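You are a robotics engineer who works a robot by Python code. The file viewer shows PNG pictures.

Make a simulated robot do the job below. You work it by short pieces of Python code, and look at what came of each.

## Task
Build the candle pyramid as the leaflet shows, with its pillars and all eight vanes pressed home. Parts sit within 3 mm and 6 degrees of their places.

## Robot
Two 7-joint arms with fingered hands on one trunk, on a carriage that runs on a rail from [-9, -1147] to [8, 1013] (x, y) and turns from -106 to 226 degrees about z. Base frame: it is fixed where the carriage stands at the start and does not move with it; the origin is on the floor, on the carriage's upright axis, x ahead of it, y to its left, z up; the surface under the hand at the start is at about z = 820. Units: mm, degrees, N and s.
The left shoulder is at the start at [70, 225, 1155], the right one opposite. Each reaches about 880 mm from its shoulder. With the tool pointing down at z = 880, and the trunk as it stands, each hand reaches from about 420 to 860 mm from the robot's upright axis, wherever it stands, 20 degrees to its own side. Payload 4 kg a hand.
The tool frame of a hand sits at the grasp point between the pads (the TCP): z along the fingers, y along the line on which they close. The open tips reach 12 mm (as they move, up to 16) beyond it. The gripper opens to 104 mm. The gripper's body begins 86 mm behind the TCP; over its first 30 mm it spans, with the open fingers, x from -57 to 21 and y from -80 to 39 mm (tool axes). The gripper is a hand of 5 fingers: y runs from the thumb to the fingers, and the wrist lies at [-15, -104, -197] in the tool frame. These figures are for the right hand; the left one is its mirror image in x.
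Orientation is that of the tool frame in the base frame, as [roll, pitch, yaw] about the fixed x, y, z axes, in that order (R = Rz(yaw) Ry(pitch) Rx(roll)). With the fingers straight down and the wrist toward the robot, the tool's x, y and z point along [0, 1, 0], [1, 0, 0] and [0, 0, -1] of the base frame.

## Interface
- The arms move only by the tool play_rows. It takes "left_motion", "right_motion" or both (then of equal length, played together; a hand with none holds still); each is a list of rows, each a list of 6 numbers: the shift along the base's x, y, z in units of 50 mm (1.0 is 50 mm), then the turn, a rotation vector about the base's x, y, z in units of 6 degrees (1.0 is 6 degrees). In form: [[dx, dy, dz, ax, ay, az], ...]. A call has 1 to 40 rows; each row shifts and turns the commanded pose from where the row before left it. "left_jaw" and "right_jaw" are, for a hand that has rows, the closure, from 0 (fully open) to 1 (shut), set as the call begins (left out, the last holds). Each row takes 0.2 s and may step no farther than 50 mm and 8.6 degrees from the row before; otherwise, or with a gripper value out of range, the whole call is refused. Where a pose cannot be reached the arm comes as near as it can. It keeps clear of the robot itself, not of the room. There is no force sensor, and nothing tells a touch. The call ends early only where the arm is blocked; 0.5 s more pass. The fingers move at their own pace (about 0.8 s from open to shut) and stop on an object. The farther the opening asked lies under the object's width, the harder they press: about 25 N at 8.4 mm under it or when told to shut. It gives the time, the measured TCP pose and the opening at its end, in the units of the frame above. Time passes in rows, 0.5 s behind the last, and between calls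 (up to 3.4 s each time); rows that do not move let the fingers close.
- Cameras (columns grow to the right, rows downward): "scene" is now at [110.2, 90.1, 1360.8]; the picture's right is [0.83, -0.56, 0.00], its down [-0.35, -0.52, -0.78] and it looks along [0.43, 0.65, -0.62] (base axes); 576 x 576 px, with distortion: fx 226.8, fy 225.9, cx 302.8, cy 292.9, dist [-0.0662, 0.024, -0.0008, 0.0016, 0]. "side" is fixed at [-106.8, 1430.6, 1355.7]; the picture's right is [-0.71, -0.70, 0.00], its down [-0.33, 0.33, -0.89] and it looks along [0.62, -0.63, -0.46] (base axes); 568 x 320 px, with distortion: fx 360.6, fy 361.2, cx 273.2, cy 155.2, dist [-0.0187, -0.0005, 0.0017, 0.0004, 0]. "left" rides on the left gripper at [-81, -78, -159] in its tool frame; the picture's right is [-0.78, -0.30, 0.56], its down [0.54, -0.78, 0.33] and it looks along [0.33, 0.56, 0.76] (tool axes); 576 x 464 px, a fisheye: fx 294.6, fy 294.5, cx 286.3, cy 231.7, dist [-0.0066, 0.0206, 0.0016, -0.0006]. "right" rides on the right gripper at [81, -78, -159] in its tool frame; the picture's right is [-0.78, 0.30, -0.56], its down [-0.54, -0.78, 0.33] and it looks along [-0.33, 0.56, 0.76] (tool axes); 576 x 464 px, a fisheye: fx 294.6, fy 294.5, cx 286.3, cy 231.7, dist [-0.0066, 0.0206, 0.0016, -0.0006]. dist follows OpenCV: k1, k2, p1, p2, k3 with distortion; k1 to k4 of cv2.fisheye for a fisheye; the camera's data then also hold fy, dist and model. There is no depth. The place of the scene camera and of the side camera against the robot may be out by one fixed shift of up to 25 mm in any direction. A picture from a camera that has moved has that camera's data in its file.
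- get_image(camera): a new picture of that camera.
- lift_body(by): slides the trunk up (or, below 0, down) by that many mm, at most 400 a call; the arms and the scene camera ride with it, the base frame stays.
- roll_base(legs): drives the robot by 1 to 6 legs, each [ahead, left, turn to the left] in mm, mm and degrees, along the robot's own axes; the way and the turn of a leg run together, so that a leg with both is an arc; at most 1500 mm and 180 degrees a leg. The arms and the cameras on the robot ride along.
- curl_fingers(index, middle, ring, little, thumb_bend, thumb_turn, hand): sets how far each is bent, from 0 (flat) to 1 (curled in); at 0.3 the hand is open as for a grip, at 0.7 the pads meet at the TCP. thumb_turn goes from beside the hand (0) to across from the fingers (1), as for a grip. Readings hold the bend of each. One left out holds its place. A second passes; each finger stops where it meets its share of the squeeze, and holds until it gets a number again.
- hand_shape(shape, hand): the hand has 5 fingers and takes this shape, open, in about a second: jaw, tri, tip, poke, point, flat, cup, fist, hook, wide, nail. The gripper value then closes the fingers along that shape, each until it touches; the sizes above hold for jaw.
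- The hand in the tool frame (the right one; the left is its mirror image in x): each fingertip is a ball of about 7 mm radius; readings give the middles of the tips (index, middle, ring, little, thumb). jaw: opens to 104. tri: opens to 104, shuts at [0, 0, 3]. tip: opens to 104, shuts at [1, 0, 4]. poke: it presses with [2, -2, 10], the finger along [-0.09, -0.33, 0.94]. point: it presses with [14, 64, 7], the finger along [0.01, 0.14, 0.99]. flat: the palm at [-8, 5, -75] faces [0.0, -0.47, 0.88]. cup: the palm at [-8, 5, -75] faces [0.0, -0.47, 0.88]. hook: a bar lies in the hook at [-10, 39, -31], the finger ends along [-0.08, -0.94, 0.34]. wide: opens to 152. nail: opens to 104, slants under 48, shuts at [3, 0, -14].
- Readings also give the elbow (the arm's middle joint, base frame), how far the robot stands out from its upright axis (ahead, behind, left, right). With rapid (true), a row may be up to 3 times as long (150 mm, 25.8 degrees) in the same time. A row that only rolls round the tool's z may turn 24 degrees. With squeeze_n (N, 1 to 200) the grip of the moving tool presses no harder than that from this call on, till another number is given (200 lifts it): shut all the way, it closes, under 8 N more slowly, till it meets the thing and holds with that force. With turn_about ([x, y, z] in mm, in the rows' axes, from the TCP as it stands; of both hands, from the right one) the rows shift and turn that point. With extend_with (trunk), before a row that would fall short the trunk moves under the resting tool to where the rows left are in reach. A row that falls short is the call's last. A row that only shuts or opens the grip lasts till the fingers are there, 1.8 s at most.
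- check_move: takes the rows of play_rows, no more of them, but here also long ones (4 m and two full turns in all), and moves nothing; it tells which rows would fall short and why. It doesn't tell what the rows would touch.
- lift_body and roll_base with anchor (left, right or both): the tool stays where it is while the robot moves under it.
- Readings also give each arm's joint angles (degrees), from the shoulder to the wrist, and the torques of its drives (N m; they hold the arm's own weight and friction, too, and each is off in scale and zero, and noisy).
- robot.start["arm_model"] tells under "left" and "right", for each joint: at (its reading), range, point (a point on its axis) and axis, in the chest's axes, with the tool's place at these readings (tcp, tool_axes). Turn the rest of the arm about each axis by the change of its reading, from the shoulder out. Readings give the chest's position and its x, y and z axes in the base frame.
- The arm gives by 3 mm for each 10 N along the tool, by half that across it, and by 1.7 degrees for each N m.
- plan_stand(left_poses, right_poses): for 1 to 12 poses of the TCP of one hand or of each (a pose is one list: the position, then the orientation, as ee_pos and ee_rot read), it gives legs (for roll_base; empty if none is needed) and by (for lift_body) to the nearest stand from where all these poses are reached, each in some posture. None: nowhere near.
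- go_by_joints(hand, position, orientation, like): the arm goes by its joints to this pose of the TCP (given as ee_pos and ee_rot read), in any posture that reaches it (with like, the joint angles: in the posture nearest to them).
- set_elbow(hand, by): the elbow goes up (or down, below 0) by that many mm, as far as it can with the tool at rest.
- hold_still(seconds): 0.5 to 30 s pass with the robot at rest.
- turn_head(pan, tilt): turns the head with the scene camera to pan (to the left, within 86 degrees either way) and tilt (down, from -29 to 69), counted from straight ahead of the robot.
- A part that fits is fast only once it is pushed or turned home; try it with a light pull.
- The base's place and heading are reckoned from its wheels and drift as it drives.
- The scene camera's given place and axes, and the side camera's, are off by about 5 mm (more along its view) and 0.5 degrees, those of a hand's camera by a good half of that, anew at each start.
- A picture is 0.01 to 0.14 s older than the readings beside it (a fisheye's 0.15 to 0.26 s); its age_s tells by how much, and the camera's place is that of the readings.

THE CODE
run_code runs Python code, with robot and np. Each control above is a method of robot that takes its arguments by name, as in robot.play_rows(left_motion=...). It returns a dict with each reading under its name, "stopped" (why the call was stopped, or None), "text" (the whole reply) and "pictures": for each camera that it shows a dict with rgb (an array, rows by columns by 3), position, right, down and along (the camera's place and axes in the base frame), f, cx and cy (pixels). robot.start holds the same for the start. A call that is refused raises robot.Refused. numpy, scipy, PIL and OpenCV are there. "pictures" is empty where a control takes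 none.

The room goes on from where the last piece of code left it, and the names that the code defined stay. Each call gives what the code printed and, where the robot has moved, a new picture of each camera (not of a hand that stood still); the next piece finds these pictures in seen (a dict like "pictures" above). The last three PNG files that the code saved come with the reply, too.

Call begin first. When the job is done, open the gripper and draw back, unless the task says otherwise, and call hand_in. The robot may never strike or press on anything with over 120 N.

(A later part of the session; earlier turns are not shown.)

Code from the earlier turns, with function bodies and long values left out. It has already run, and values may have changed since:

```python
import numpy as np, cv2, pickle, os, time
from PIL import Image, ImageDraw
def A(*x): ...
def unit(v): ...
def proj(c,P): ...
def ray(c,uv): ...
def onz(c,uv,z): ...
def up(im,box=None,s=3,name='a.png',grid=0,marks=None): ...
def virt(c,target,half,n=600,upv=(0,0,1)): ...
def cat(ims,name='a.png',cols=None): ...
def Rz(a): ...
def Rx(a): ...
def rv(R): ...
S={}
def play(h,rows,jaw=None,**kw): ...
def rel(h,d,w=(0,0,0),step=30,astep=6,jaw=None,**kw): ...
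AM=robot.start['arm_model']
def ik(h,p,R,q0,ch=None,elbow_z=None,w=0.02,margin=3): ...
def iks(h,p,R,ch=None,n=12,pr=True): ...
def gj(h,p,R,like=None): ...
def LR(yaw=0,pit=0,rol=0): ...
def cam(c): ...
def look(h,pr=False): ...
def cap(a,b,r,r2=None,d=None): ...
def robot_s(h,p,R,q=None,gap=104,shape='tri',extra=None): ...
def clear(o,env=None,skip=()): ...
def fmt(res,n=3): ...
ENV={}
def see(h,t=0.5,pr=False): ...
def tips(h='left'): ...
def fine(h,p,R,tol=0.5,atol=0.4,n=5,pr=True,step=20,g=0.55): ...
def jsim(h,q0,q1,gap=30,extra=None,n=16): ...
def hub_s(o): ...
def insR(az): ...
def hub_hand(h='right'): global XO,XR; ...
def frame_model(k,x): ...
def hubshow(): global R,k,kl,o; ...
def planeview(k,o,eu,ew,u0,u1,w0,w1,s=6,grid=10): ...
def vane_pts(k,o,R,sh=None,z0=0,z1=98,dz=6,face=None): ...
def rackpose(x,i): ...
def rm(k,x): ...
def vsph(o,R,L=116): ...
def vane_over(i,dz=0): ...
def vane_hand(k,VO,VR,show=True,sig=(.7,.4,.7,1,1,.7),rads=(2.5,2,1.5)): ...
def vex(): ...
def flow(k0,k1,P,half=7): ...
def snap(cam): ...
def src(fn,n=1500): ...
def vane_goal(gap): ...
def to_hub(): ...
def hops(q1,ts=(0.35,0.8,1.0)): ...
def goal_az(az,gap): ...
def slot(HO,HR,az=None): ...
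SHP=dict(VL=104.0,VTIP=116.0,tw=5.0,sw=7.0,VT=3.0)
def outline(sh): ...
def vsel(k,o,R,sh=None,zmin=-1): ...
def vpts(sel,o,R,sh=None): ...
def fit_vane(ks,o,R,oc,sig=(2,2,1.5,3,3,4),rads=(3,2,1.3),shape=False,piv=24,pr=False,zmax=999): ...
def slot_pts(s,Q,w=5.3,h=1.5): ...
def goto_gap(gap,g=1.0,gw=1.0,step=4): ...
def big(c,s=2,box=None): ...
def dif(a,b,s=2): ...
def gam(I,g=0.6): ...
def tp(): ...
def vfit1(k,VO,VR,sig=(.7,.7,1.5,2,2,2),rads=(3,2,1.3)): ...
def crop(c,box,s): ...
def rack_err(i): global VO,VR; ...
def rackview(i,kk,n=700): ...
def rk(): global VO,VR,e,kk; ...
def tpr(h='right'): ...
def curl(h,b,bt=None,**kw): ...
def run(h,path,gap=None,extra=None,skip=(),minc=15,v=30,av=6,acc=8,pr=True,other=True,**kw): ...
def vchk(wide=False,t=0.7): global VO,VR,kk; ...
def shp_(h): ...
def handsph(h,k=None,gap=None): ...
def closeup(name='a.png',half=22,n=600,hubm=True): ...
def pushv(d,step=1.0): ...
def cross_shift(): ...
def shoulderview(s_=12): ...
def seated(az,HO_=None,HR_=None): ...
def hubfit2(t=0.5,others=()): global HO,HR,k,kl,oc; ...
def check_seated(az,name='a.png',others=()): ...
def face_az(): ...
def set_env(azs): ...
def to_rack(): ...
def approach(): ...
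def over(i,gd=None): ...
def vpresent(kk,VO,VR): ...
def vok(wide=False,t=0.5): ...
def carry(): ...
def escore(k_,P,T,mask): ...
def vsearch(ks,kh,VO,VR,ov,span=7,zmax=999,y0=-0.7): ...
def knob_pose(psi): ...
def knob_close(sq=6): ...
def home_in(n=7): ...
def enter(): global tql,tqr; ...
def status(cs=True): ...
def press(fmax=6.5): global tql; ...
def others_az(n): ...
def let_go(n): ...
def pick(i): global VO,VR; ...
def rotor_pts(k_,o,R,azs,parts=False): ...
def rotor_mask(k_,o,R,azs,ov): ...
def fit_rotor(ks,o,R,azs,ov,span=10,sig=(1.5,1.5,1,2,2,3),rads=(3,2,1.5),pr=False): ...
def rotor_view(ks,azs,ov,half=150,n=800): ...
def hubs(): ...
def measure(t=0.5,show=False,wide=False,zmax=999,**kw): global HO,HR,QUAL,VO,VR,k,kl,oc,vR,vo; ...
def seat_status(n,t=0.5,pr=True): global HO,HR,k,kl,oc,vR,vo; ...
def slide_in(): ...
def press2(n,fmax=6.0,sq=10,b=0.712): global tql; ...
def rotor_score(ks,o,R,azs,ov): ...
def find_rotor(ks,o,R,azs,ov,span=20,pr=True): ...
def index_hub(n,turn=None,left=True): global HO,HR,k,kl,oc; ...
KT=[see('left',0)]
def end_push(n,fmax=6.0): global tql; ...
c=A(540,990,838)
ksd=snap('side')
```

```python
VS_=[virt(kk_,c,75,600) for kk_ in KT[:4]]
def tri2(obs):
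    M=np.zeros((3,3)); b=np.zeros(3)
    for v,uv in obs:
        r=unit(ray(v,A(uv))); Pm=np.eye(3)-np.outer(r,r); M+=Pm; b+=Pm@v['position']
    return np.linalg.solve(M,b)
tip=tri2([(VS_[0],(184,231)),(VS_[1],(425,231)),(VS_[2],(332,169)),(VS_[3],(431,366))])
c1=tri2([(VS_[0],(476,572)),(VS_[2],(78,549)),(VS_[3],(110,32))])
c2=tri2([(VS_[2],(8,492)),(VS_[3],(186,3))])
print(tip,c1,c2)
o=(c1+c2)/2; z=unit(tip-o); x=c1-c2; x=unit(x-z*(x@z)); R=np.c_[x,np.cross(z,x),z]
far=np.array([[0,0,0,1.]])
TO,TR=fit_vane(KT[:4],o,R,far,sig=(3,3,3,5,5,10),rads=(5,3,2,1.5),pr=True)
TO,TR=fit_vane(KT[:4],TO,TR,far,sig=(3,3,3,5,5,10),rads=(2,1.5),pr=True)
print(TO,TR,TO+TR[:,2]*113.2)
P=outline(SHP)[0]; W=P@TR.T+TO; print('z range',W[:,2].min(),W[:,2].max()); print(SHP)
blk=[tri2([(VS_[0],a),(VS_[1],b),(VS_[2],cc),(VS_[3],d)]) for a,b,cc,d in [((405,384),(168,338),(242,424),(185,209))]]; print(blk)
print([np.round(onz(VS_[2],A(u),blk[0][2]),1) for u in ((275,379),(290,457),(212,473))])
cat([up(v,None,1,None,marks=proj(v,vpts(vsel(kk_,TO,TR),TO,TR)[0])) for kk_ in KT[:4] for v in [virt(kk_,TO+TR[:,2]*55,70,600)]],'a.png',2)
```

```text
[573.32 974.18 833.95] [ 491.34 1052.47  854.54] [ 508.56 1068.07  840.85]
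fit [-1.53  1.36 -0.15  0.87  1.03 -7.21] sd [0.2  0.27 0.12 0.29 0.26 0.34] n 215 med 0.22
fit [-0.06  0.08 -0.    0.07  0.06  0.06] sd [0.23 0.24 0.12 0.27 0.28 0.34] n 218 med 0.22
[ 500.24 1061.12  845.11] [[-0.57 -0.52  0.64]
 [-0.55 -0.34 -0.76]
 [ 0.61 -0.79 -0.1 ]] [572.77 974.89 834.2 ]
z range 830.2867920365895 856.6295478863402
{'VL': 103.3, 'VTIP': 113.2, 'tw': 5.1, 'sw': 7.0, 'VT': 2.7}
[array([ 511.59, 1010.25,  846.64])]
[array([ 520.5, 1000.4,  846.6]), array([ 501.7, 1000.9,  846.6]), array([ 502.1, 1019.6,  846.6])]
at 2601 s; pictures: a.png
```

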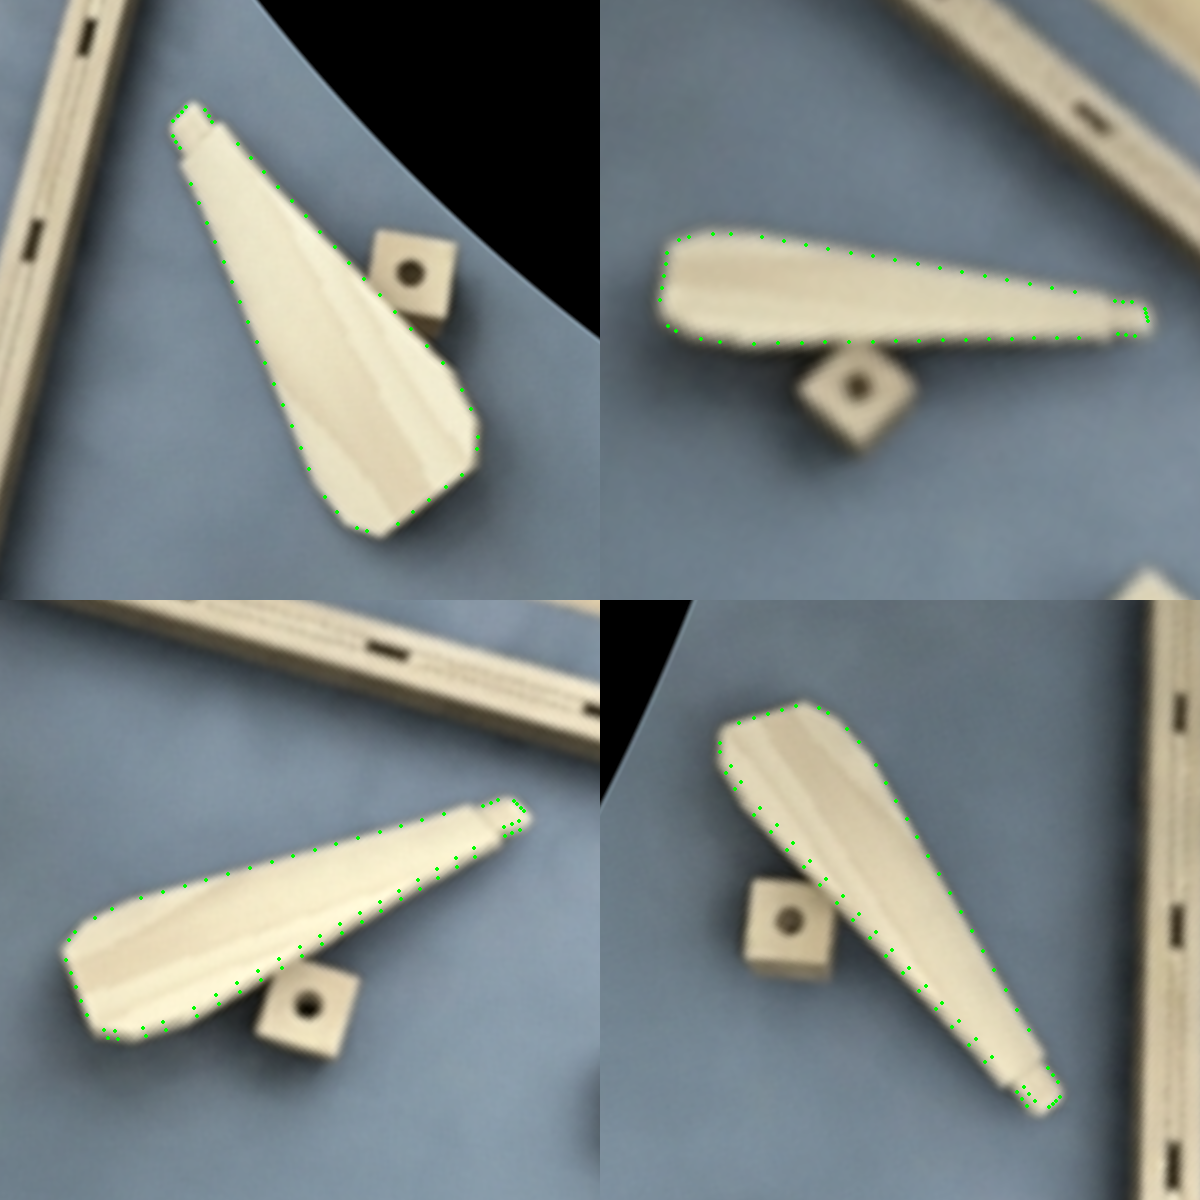

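```python
for n in ['iks','ik','robot_s','handsph','clear','jsim','gj','posture','place','vex']: src(n)
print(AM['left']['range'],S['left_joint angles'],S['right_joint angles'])
```

```text
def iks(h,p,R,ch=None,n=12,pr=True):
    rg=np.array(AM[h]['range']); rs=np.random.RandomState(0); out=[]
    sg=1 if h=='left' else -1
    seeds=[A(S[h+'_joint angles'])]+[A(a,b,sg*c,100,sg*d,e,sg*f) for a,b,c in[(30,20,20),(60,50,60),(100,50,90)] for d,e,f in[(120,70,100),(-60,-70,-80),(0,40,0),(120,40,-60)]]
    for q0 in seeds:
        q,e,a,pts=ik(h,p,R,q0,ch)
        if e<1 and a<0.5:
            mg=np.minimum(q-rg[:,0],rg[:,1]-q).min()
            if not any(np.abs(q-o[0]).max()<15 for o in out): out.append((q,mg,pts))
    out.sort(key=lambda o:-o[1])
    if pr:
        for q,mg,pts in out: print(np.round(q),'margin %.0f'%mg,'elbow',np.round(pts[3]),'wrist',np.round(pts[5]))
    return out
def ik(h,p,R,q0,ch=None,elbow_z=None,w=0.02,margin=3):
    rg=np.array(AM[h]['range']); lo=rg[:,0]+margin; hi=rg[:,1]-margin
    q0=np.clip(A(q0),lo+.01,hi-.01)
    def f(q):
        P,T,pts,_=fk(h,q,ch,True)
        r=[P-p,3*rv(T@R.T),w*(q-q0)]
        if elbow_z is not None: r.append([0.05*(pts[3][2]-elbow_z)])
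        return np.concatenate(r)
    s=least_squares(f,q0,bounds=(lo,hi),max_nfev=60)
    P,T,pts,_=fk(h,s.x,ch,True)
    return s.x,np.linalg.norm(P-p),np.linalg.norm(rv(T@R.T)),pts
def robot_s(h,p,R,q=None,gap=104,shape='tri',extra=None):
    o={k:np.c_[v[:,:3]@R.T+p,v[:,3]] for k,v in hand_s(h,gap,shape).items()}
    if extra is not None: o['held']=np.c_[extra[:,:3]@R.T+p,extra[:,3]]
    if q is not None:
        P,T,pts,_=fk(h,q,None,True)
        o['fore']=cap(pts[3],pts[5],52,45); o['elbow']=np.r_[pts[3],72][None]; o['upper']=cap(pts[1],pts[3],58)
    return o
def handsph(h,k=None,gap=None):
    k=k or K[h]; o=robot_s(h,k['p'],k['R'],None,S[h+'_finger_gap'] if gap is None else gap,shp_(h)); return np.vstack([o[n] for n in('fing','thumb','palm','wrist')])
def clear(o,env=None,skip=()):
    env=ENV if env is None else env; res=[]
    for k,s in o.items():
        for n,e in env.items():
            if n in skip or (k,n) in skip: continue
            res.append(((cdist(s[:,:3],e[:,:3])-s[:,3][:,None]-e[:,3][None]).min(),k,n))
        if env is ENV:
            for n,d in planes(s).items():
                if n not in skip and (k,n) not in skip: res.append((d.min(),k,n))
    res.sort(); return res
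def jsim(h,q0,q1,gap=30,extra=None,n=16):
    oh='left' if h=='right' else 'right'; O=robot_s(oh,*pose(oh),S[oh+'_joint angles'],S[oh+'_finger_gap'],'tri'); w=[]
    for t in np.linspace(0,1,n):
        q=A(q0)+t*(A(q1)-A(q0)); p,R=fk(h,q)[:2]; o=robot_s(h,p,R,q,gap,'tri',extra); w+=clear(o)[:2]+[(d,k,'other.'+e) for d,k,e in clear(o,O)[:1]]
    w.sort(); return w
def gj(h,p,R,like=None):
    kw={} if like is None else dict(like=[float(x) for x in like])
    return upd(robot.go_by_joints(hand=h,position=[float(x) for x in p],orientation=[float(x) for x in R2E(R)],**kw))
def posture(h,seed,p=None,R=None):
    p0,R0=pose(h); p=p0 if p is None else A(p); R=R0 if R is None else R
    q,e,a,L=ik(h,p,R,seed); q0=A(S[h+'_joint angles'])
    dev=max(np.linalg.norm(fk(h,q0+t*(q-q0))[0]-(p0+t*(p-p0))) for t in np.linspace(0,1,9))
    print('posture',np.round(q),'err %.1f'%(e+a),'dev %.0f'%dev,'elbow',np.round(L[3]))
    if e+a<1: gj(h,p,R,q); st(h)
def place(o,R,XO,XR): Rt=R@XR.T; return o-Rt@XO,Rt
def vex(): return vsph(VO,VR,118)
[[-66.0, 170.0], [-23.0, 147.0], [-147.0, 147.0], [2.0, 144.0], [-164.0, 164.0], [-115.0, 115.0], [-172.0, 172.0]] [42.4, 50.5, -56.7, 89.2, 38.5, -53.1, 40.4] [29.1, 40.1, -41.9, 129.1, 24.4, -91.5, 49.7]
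at 2601 s; pictures: none, as the robot has not moved
```

```python
src('hand_s')
def grip7(th,xv,zv):
    c_,s_=np.cos(np.radians(th)),np.sin(np.radians(th))
    Rv=np.c_[A(c_,0,s_),A(0,1,0),A(-s_,0,c_)]      # tool axes in the vane frame
    pv=A(xv,0,zv)-Rv@A(0,-0.5,3.5)                  # thumb contact at (xv,zv)
    return pv,Rv
for th in (35,50,65):
    pv,Rv=grip7(th,9,18); p=TO+TR@pv; R=TR@Rv
    print('PICK th',th,np.round(p)); o=iks('left',p,R)
    if o:
        sp=robot_s('left',p,R,o[0][0],10,'tri'); print({n:round((v[:,2]-v[:,3]).min()) for n,v in sp.items()})
    for az in (80,100,125):
        Q=insR(az)@Rz(180); o_=A(478,542,1032)+Rz(az)@A(134,0,0)
        print('  INS az',az); iks('left',o_+Q@pv,Q@Rv)
```

```text
elbow [ 375. 1082. 1349.] wrist [ 474.  819. 1195.]
[  96.   27. -128.  102.  -48.   22.  -15.] margin 19 elbow [ 384. 1063. 1383.] wrist [ 474.  819. 1195.]
[  18.   -5.  -14.  102. -137.  109.  -19.] margin 6 elbow [ 197.  888. 1049.] wrist [ 474.  819. 1195.]
[ 104.   19. -141.  102.   -7.   16.  -48.] margin 6 elbow [ 393. 1021. 1430.] wrist [ 474.  819. 1195.]
[  20.    2.  -20.  102.   50. -103.  167.] margin 5 elbow [ 209.  928. 1052.] wrist [ 474.  819. 1195.]
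  INS az 100
[  84.   33. -116.  119.   51.  -28. -107.] margin 25 elbow [ 366. 1093. 1326.] wrist [ 379.  801. 1195.]
[  73.   36. -103.  119. -124.   37.   61.] margin 25 elbow [ 344. 1109. 1274.] wrist [ 379.  801. 1195.]
[  57.   37.  -85.  119. -123.   48.   50.] margin 25 elbow [ 311. 1113. 1211.] wrist [ 379.  801. 1195.]
[  23.   24.  -46.  119. -131.   76.   28.] margin 25 elbow [ 211. 1047. 1078.] wrist [ 379.  801. 1195.]
[  11.    8.  -30.  119. -140.   90.   13.] margin 24 elbow [ 153.  960. 1035.] wrist [ 379.  801. 1195.]
[   2.  -14.  -14.  119. -156.  104.   -9.] margin 8 elbow [ 103.  834. 1037.] wrist [ 379.  801. 1195.]
[ 104.   19. -140.  119.   10.  -15.  -50.] margin 7 elbow [ 393. 1022. 1427.] wrist [ 379.  801. 1195.]
[ 106.   16. -143.  119.   -4.  -15.  -33.] margin 4 elbow [ 395. 1005. 1442.] wrist [ 379.  801. 1195.]
[   0.  -20.  -11.  119.   19. -106.  165.] margin 3 elbow [  96.  805. 1046.] wrist [ 379.  801. 1195.]
  INS az 125
[  93.   11. -129.  128.   17.  -55.  -36.] margin 16 elbow [ 411.  971. 1367.] wrist [ 279.  735. 1195.]
[  72.   22. -110.  128.   21.  -63.  -62.] margin 16 elbow [ 379. 1033. 1259.] wrist [ 279.  735. 1195.]
[ 48.  25. -88. 128.  20. -71. -86.] margin 16 elbow [ 310. 1051. 1155.] wrist [ 279.  735. 1195.]
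[  38.   24.  -78.  128. -161.   75.   84.] margin 3 elbow [ 272. 1045. 1116.] wrist [ 279.  735. 1195.]
PICK th 50 [ 503. 1042.  850.]
[  53.   63. -101.   94.   57.  -23. -120.] margin 46 elbow [ 206. 1219. 1259.] wrist [ 392. 1076. 1041.]
[  39.   64.  -82.   94. -122.   28.   51.] margin 42 elbow [ 181. 1220. 1235.] wrist [ 392. 1076. 1041.]
[  35.   63.  -76.   94.   58.  -30. -131.] margin 41 elbow [ 173. 1219. 1227.] wrist [ 392. 1076. 1041.]
[  67.   61. -120.   94.   51.  -17. -107.] margin 27 elbow [ 234. 1213. 1284.] wrist [ 392. 1076. 1041.]
[  69.   60. -123.   94. -131.   16.   76.] margin 24 elbow [ 240. 1211. 1289.] wrist [ 392. 1076. 1041.]
[  -3.   18.    9.   94. -144.   74.    1.] margin 20 elbow [  75. 1029. 1040.] wrist [ 392. 1076. 1041.]
[  8.  -9.  37.  94.  13. -87. 154.] margin 14 elbow [ 136.  884. 1032.] wrist [ 392. 1076. 1041.]
[  80.   55. -140.   94.   29.  -10.  -77.] margin 7 elbow [ 271. 1196. 1313.] wrist [ 392. 1076. 1041.]
[  80.   55. -141.   94. -153.   10.  106.] margin 6 elbow [ 273. 1195. 1314.] wrist [ 392. 1076. 1041.]
[   4.   -3.   30.   94. -161.   85.  -19.] margin 3 elbow [ 115.  916. 1026.] wrist [ 392. 1076. 1041.]
{'fing': 829, 'thumb': 851, 'palm': 863, 'wrist': 944, 'cam': 954, 'fore': 996, 'elbow': 1187, 'upper': 1201}
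  INS az 80
[  63.   33.  -84.  109. -109.   57.   34.] margin 35 elbow [ 339. 1091. 1232.] wrist [ 438.  786. 1216.]
[  32.   20.  -46.  109. -126.   85.   18.] margin 30 elbow [ 260. 1024. 1097.] wrist [ 438.  786. 1216.]
[ 100.   22. -129.  109.  -94.   21.   45.] margin 18 elbow [ 391. 1040. 1406.] wrist [ 438.  786. 1216.]
[  21.    5.  -29.  109. -139.  100.    5.] margin 15 elbow [ 212.  945. 1054.] wrist [ 438.  786. 1216.]
[ 108.   14. -141.  109.   94.   -9. -135.] margin 6 elbow [ 394.  997. 1453.] wrist [ 438.  786. 1216.]
[  14.  -13.  -15.  109.   22. -110.  167.] margin 5 elbow [ 171.  843. 1048.] wrist [ 438.  786. 1216.]
[  14.  -13.  -15.  109. -158.  111.  -13.] margin 4 elbow [ 171.  842. 1048.] wrist [ 438.  786. 1216.]
  INS az 100
[  82.   27. -110.  121.   47.  -49.  -90.] margin 23 elbow [ 380. 1063. 1313.] wrist [ 357.  758. 1216.]
[  53.   29.  -80.  121.   45.  -68. -112.] margin 23 elbow [ 319. 1074. 1182.] wrist [ 357.  758. 1216.]
[  88.   25. -117.  121. -135.   44.   97.] margin 23 elbow [ 389. 1050. 1344.] wrist [ 357.  758. 1216.]
[  55.   30.  -82.  121. -135.   67.   70.] margin 23 elbow [ 325. 1076. 1192.] wrist [ 357.  758. 1216.]
[  21.   14.  -46.  121. -148.   90.   40.] margin 16 elbow [ 206.  993. 1058.] wrist [ 357.  758. 1216.]
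[ 106.   12. -136.  121.   34.  -30.  -55.] margin 11 elbow [ 400.  982. 1441.] wrist [ 357.  758. 1216.]
[   8.   -2.  -32.  121. -161.  100.   21.] margin 3 elbow [ 139.  903. 1031.] wrist [ 357.  758. 1216.]
  INS az 125
[  94.    3. -123.  124.   37.  -63.  -33.] margin 20 elbow [ 414.  926. 1379.] wrist [ 277.  686. 1216.]
[  71.   14. -104.  124.   32.  -78.  -56.] margin 20 elbow [ 389.  985. 1250.] wrist [ 277.  686. 1216.]
[ 44.  15. -81. 124.  21. -91. -82.] margin 20 elbow [ 305.  992. 1124.] wrist [ 277.  687. 1216.]
[  41.   14.  -79.  124. -161.   92.   96.] margin 3 elbow [ 294.  990. 1114.] wrist [ 277.  686. 1216.]
PICK th 65 [ 504. 1042.  851.]
[  40.   59.  -80.   97.   44.  -46. -106.] margin 47 elbow [ 199. 1205. 1218.] wrist [ 408. 1027. 1052.]
[  20.   54.  -52.   97.   41.  -55. -118.] margin 47 elbow [ 156. 1189. 1167.] wrist [ 408. 1027. 1052.]
[  55.   59. -101.   97.   44.  -40.  -97.] margin 46 elbow [ 229. 1204. 1250.] wrist [ 408. 1027. 1052.]
[  68.   56. -119.   97.   44.  -34.  -88.] margin 28 elbow [ 258. 1197. 1279.] wrist [ 408. 1027. 1052.]
[  73.   54. -126.   97. -137.   32.   97.] margin 21 elbow [ 271. 1191. 1291.] wrist [ 408. 1027. 1052.]
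[  -0.   27.   -9.   97. -153.   73.   32.] margin 11 elbow [  91. 1076. 1060.] wrist [ 408. 1027. 1052.]
[ 12. -18.  39.  97.  -7. -82. 162.] margin 5 elbow [ 155.  830. 1047.] wrist [ 408. 1027. 1052.]
[  84.   48. -144.   97.   37.  -25.  -67.] margin 3 elbow [ 308. 1167. 1323.] wrist [ 408. 1027. 1052.]
{'fing': 830, 'thumb': 851, 'palm': 869, 'wrist': 951, 'cam': 977, 'fore': 1007, 'elbow': 1146, 'upper': 1160}
  INS az 80
[  61.   26.  -81.  112. -124.   71.   55.] margin 32 elbow [ 347. 1058. 1213.] wrist [ 410.  744. 1230.]
[  65.   27.  -87.  112.   58.  -68. -123.] margin 32 elbow [ 357. 1060. 1234.] wrist [ 410.  744. 1230.]
[  98.   18. -124.  112. -113.   38.   77.] margin 23 elbow [ 399. 1015. 1401.] wrist [ 410.  744. 1230.]
[  29.   11.  -46.  112. -144.   97.   30.] margin 18 elbow [ 251.  977. 1079.] wrist [ 410.  744. 1230.]
[ 108.   10. -135.  112.   67.  -26.  -94.] margin 12 elbow [ 398.  973. 1455.] wrist [ 410.  744. 1230.]
[ 113.    5. -142.  112. -117.   18.   95.] margin 5 elbow [ 392.  941. 1483.] wrist [ 410.  744. 1230.]
[  18.   -4.  -31.  112. -160.  106.   12.] margin 4 elbow [ 192.  891. 1047.] wrist [ 410.  744. 1230.]
  INS az 100
[  82.   18. -108.  119.   50.  -65.  -77.] margin 25 elbow [ 398. 1014. 1313.] wrist [ 345.  709. 1230.]
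[ 61.  21. -87. 119.  43. -80. -92.] margin 25 elbow [ 357. 1028. 1207.] wrist [ 345.  709. 1230.]
[  98.   11. -123.  119.   52.  -51.  -64.] margin 24 elbow [ 409.  975. 1397.] wrist [ 345.  709. 1230.]
[ 114.   -3. -138.  119.   48.  -34.  -43.] margin 9 elbow [ 390.  896. 1486.] wrist [ 345.  709. 1230.]
[  24.    7.  -52.  119. -160.  102.   53.] margin 4 elbow [ 224.  951. 1060.] wrist [ 345.  709. 1230.]
  INS az 125
[  71.    6. -101.  116.   43.  -90.  -50.] margin 25 elbow [ 394.  938. 1250.] wrist [ 287.  637. 1230.]
[  94.   -3. -118.  116.   55.  -70.  -32.] margin 20 elbow [ 412.  891. 1381.] wrist [ 287.  637. 1230.]
[  44.    6.  -79.  116.   23. -106.  -74.] margin 9 elbow [ 313.  938. 1122.] wrist [ 287.  637. 1230.]
[  25.   -1.  -65.  116.    5. -111.  -95.] margin 4 elbow [ 228.  903. 1061.] wrist [ 287.  637. 1230.]
[ 117.  -19. -133.  116.   61.  -45.  -14.] margin 4 elbow [ 361.  799. 1497.] wrist [ 287.  637. 1230.]
[  40.    5.  -76.  116. -160.  107.  102.] margin 4 elbow [ 295.  932. 1106.] wrist [ 287.  637. 1230.]
[ -2. -20. -46. 116. 154. 104.  49.] margin 3 elbow [  77.  796. 1048.] wrist [ 287.  637. 1230.]
at 2601 s; pictures: none, as the robot has not moved
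```

```python
src('hand_s'); src('planes'); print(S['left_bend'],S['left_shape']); print(np.round(tips('left'),1)); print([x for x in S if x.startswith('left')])
kk_=KT[3]; sp=robot_s('left',kk_['p'],kk_['R'],None,S['left_finger_gap'],'tri')
v=virt(kk_,kk_['p']+kk_['R']@A(0,10,-25),70,900,upv=kk_['R'][:,1]); I=up(v,None,1,None); D=ImageDraw.Draw(I)
for n,col in (('fing','red'),('thumb','yellow')):
    for s_ in sp[n]:
        u=proj(v,s_[None,:3])[0]; r_=s_[3]*v['f']/((s_[:3]-v['position'])@v['along']); D.ellipse([u[0]-r_,u[1]-r_,u[0]+r_,u[1]+r_],outline=col)
I.save('a.png')
```

```text
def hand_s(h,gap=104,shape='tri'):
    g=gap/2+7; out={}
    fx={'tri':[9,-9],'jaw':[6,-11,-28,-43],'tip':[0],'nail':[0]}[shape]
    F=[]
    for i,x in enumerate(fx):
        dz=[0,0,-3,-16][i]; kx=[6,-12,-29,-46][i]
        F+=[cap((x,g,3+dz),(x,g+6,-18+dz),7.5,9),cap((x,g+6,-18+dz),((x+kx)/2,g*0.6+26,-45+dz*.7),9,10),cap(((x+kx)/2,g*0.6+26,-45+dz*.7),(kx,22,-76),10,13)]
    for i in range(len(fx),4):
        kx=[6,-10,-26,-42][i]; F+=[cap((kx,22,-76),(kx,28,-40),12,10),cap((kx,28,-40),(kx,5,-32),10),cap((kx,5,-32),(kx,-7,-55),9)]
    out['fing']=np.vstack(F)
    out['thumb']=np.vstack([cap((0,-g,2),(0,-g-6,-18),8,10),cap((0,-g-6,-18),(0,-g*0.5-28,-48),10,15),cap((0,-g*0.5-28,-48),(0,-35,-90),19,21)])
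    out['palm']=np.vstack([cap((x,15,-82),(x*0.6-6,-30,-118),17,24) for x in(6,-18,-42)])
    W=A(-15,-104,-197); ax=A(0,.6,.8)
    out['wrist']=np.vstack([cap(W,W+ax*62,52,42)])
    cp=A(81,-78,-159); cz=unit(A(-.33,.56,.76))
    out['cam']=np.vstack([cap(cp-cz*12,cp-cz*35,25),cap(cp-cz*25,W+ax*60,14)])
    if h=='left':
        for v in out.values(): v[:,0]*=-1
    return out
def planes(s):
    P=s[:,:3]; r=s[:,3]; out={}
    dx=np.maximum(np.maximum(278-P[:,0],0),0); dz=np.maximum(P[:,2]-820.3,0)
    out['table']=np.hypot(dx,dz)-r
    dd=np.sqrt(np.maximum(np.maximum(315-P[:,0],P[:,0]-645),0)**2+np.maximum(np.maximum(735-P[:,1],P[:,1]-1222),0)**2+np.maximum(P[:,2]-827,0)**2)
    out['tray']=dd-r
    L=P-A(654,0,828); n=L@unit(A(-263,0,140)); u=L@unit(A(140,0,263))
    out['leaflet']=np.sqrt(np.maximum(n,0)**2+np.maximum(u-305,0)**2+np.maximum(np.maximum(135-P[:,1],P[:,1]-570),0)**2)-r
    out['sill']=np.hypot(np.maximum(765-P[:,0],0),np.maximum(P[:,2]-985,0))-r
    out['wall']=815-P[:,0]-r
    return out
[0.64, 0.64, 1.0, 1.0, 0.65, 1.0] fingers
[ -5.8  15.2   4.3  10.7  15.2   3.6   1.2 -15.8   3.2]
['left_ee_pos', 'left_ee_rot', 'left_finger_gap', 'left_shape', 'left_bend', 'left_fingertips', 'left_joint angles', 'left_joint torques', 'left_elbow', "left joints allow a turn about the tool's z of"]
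at 2601 s; pictures: a.png
```

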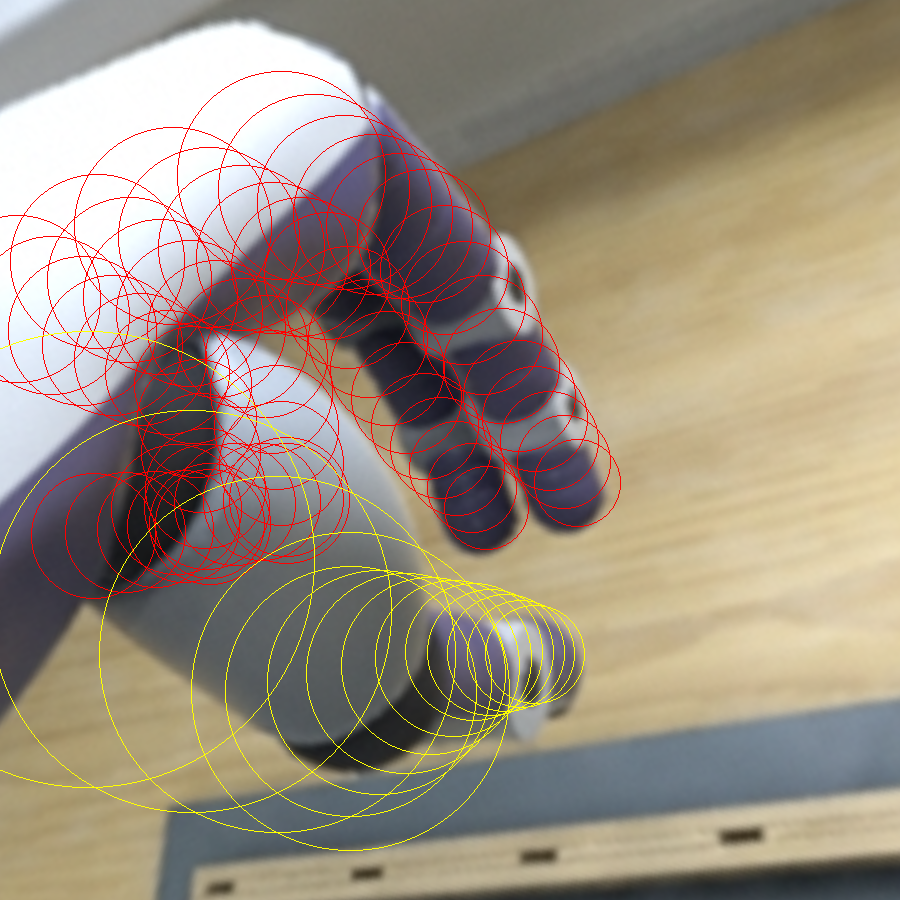

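```python
ENV.pop('tv',None)
ENV['blk']=np.array([[511.4+dx,1010.2+dy,z_,4.5] for dx in (-5.5,0,5.5) for dy in (-5.5,0,5.5) for z_ in (834,842.2)])
for n in ('box','jig','holder','peg','holder2'): e_=ENV[n]; print(n,np.round(e_[:,:3].min(0)),np.round(e_[:,:3].max(0)),e_[:,3].max())
def grip7(th,xv,zv,ph=0):
    c_,s_=np.cos(np.radians(th)),np.sin(np.radians(th))
    Rv=np.c_[A(c_,0,s_),A(0,1,0),A(-s_,0,c_)]@Rx(-ph)
    return A(xv,0,zv)-Rv@A(0,-0.3,3.5),Rv
for th in (35,45,55):
  for ph in (0,8,15):
    pv,Rv=grip7(th,8,16,ph); p=TO+TR@pv; R=TR@Rv
    sp=robot_s('left',p,R,None,6.6,'tri'); f=sp['fing']
    print(th,ph,np.round(p,1),'elev %.0f'%np.degrees(np.arcsin(-R[2,2])),'low %.1f'%(f[:,2]-f[:,3]).min(),'at',np.round(R.T@(f[np.argmin(f[:,2]-f[:,3]),:3]-p)),fmt(clear(sp,None,('tray','table'))))
```

```text
box [ 690. 1370.  860.] [ 740. 1800.  980.] 40.0
jig [456. -81. 905.] [523.  -3. 905.] 85.0
holder [335. 776. 838.] [355. 936. 838.] 6.0
peg [420. 817. 835.] [420. 817. 862.] 13.0
holder2 [410. 910. 838.] [ 420. 1022.  838.] 6.0
35 0 [ 502.8 1045.5  849.7] elev 25 low 828.8 at [-9. 10.  3.] fing-blk 7; fing-holder2 17; thumb-blk 23
35 8 [ 503.1 1045.6  850.1] elev 32 low 829.6 at [-9. 10.  3.] fing-blk 8; fing-holder2 22; thumb-blk 23
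35 15 [ 503.3 1045.8  850.4] elev 38 low 830.4 at [-9. 10.  3.] fing-blk 9; thumb-blk 22; fing-holder2 28
45 0 [ 502.8 1044.9  849.9] elev 30 low 829.6 at [-9. 10.  3.] fing-blk 6; fing-holder2 15; thumb-blk 23
45 8 [ 503.1 1045.1  850.3] elev 37 low 830.4 at [-9. 10.  3.] fing-blk 7; fing-holder2 21; thumb-blk 23
45 15 [ 503.3 1045.2  850.6] elev 43 low 831.3 at [-9. 10.  3.] fing-blk 7; thumb-blk 22; fing-holder2 27
55 0 [ 502.9 1044.3  850.1] elev 34 low 830.4 at [-9. 10.  3.] fing-blk 5; fing-holder2 16; thumb-blk 23
55 8 [ 503.1 1044.5  850.5] elev 41 low 831.4 at [-9. 10.  3.] fing-blk 6; fing-holder2 22; thumb-blk 23
55 15 [ 503.4 1044.6  850.8] elev 48 low 832.3 at [-9. 10.  3.] fing-blk 6; thumb-blk 22; fing-holder2 28
at 2601 s; pictures: none, as the robot has not moved
```

```python
pv,Rv=grip7(45,8.5,16,5); P7=TO+TR@pv; R7=TR@Rv
ENV['tv']=vsph(TO,TR,113)
Pw=P7-R7[:,2]*40+A(0,0,110)
q0=A(S['left_joint angles']); q1,e,a,L=ik('left',Pw,R7,A(45,62,-85,94,55,-25,-125)); print(np.round(q1),e,a)
w=jsim('left',q0,q1,gap=16); print(w[:3])
assert w[0][0]>25
gj('left',Pw,R7,q1); print(S['left_joint angles'])
play('left',[[0]*6],None,squeeze_n=3); curl('left',0.675,0.635); print(tp())
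run('left',[(P7-R7[:,2]*45+A(0,0,10),R7)],minc=10,v=15)
k7=fine('left',P7-R7[:,2]*35,R7,tol=0.5,n=3,step=5)
cat([up(v,None,1,None,marks=proj(v,vpts(vsel(kk_,TO,TR),TO,TR)[0])) for kk_ in (k7,) for v in [virt(kk_,TO+TR[:,2]*30,70,900)]],'a.png',2)
```

```text
[  56.   81.  -87.  113.   81.  -39. -144.] 0.0004307545184457037 0.0001239781330637689
[(np.float64(94.92094749530747), 'fing', 'tv'), (np.float64(95.03350996502635), 'fing', 'tv'), (np.float64(95.66949423478496), 'fing', 'tv')]
[50.3, 81.1, -81.7, 112.9, 80.5, -39.2, -144.2]
 14.5 | [ -5.9  11.2   3.7  11.2  10.9   3.4   1.1 -17.4   2.5] | dy 28.4 mid -3.2
[ 466. 1053.  886.] q [  43.   72.  -87.  101.   76.  -28. -146.] mg 26  elb [ 158. 1242. 1279.] | fing-tv 28; fing-tray 34; thumb-tv 35
fine left 3 at [ 474.85 1050.62  869.96] err [-0.4   0.25  0.31] [-0.06 -0.05 -0.07]
at 2613 s; pictures: scene, left, side, a.png
```

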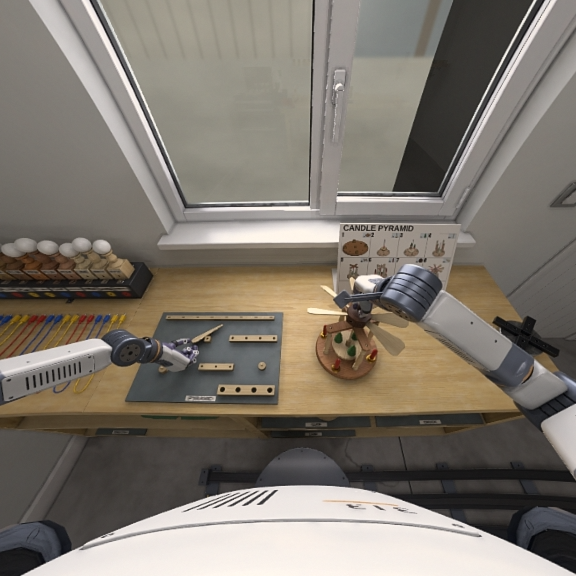

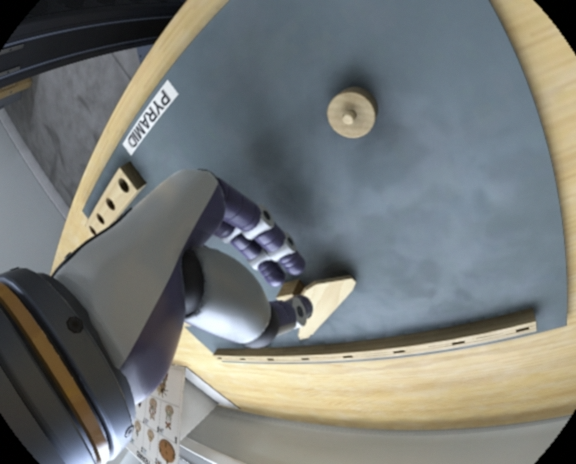

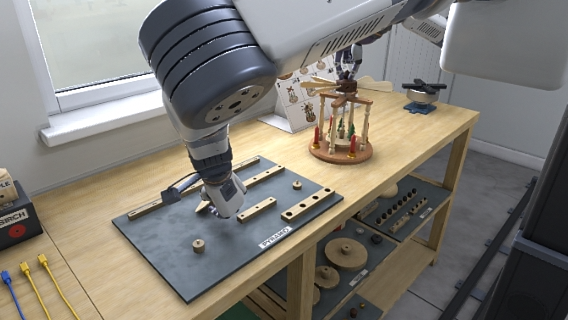

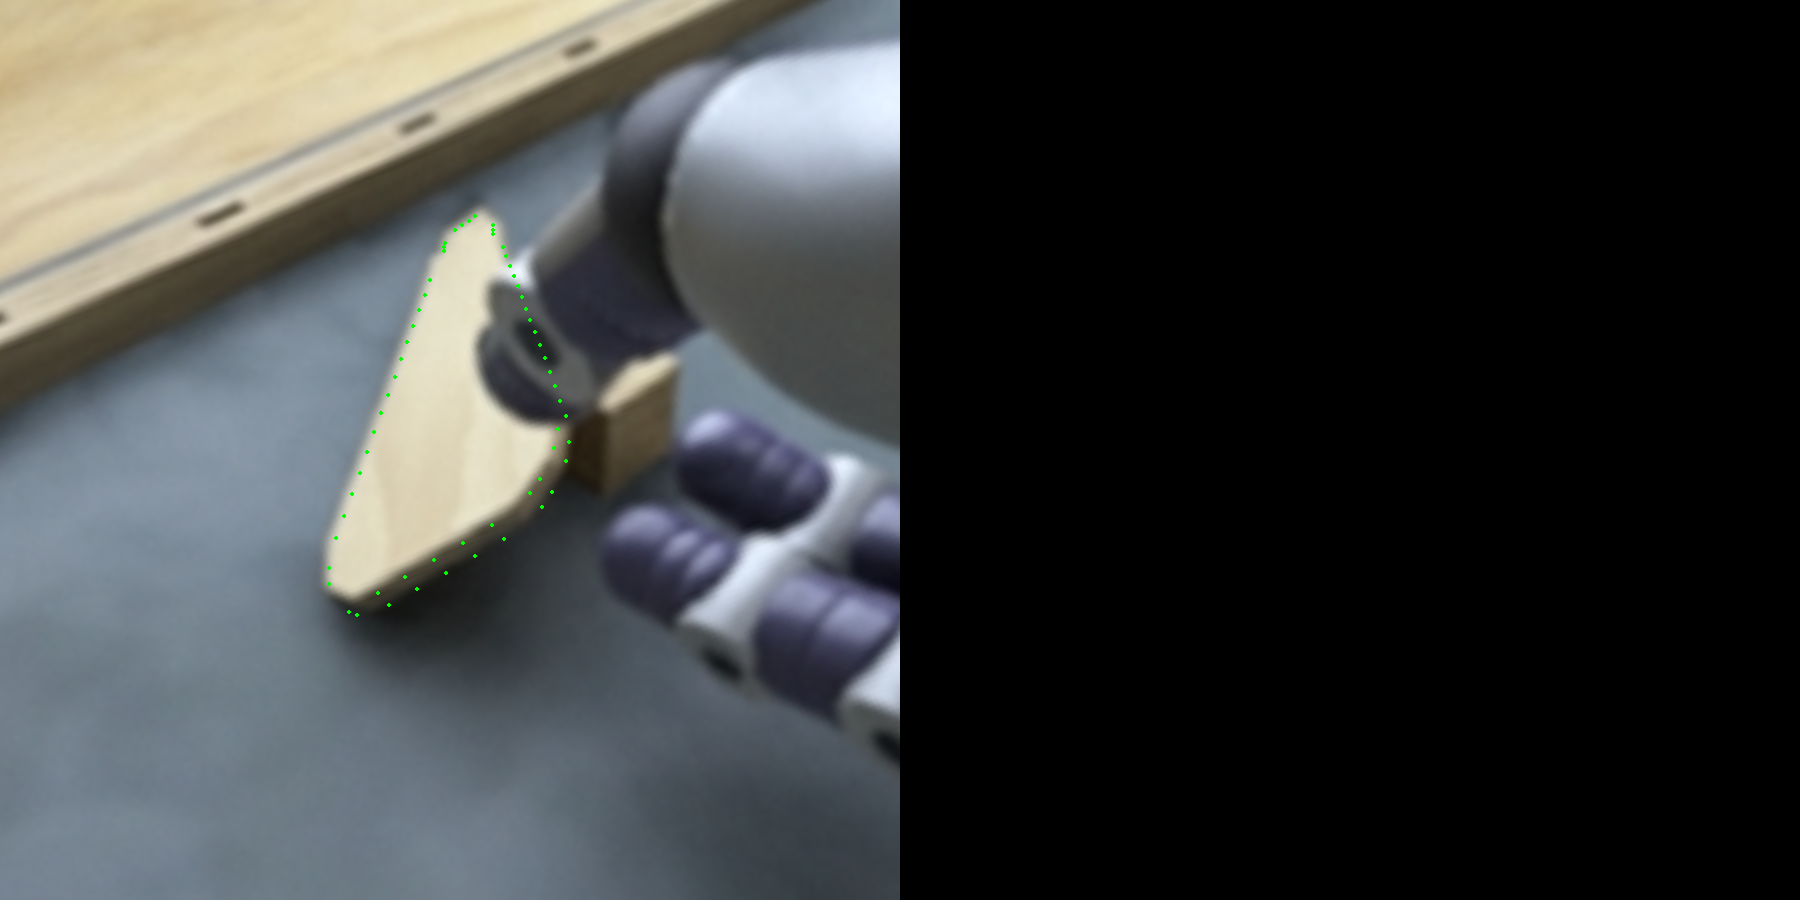

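```python
TO2,TR2=fit_vane([k7],TO,TR,handsph('left',k7),sig=(.7,.7,.7,.5,.5,1),rads=(3,2,1.3),pr=True)
print(TO2-TO,rv(TR2@TR.T))
P7=TO2+TR2@pv; R7=TR2@Rv; din=TR2@grip7(45,0,0,0)[1][:,2]
k7=fine('left',P7-din*27,R7,tol=0.5,n=3,step=4)
rel('left',din*13,step=3); k7=see('left'); print(P7-k7['p'],tp())
def tipv(kh,o,R): return np.round((tips('left').reshape(3,3)@kh['R'].T+kh['p']-o)@R,1)
print(tipv(k7,TO2,TR2))
cat([up(v,None,1,None,marks=proj(v,vpts(vsel(kk_,TO2,TR2),TO2,TR2)[0])) for kk_ in (k7,) for v in [virt(kk_,TO+TR[:,2]*20,50,900)]],'a.png',1)
```

```text
fit [-0.02 -0.77  0.43 -0.2  -0.03  0.07] sd [0.35 0.29 0.57 0.17 0.28 0.47] n 45 med 0.12
[ 0.72 -0.04  0.62] [ 0.18  0.07 -0.1 ]
fine left 3 at [ 479.98 1048.97  864.92] err [ 0.33 -0.33 -0.37] [ 0.13 -0.   -0.2 ]
[12.3  -0.95 -6.77]  14.0 | [ -5.9  11.2   3.7  11.2  10.9   3.4   1.1 -17.4   2.5] | dy 28.4 mid -3.2
[[ 15.5  12.2   2. ]
 [ 27.8  11.8  14. ]
 [ 19.5 -16.4   7.8]]
at 2618 s; pictures: scene, left, side, a.png
```

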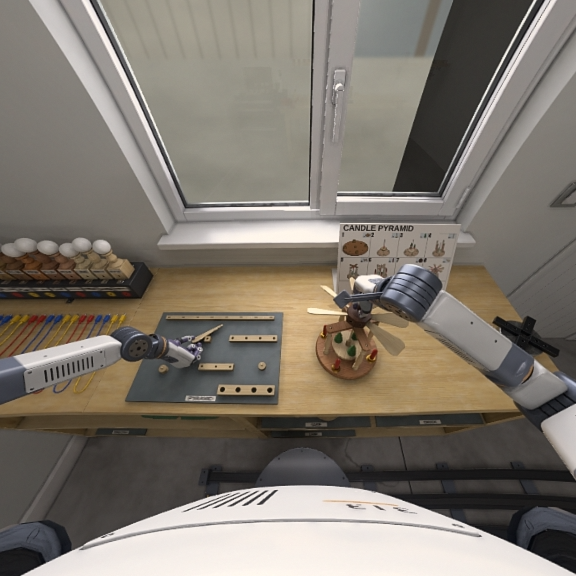

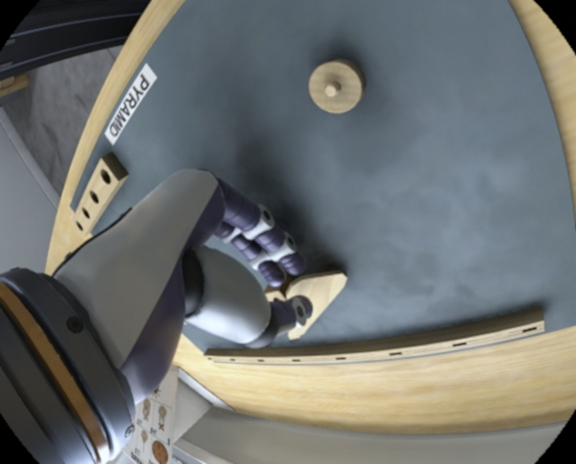

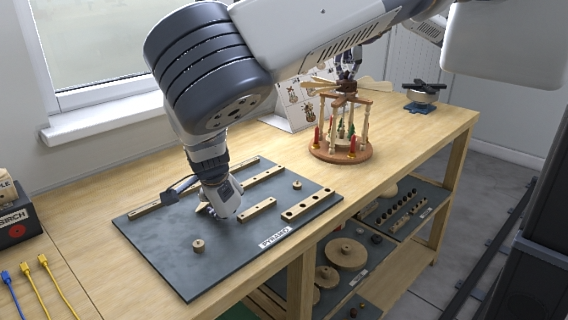

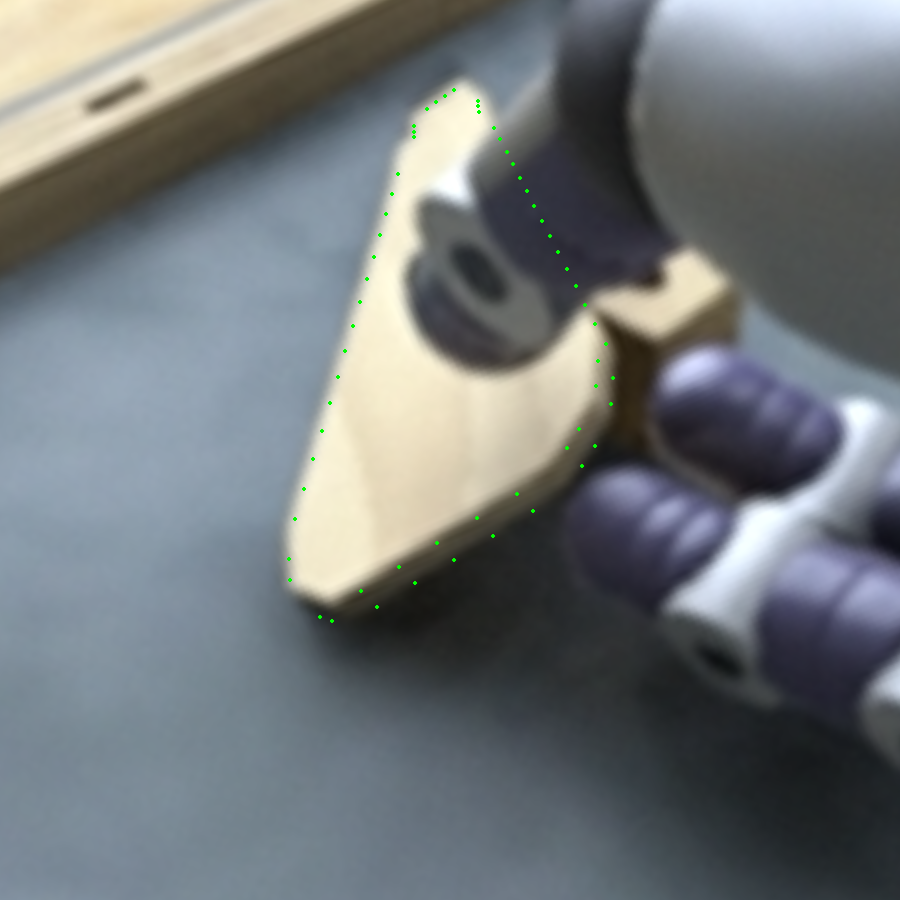

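```python
rel('left',P7-k7['p']-TR2[:,1]*0.5,step=2.5); k7=see('left'); print(P7-k7['p'],tp()); print(tipv(k7,TO2,TR2))
I=[up(v,None,1,None,marks=proj(v,vpts(vsel(k7,TO2,TR2),TO2,TR2)[0])) for v in [virt(k7,TO+TR[:,2]*20,50,700)]]
t_=tipv(k7,TO2,TR2)
assert t_[:2,1].min()>8.3 and t_[:2,0].max()<19
play('left',[[0]*6],None,squeeze_n=3); curl('left',0.685); print(tp()); curl('left',0.715); print(tp())
k7=see('left'); print(tipv(k7,TO2,TR2))
I+=[up(v,None,1,None,marks=proj(v,vpts(vsel(k7,TO2,TR2),TO2,TR2)[0])) for v in [virt(k7,TO+TR[:,2]*20,50,700)]]
cat(I,'a.png')
```

```text
[-0.13 -1.1  -0.49]  14.0 | [ -5.9  11.2   3.7  11.2  10.9   3.4   1.1 -17.4   2.5] | dy 28.4 mid -3.2
[[  4.5  10.7  10.5]
 [ 16.8  10.3  22.4]
 [  8.5 -17.9  16.3]]
  8.1 | [ -5.9   9.9   3.7  10.8   8.3   3.8   0.6 -12.1   2.7] | dy 21.2 mid -1.5
  2.7 | [-5.5  8.7  3.5 10.   5.2  2.9 -0.3 -8.4  3.3] | dy 15.3 mid -0.7
[[  4.4   7.3  10.5]
 [ 15.9   4.6  21.4]
 [  8.2 -10.7  16. ]]
at 2623 s; pictures: scene, left, side, a.png
```

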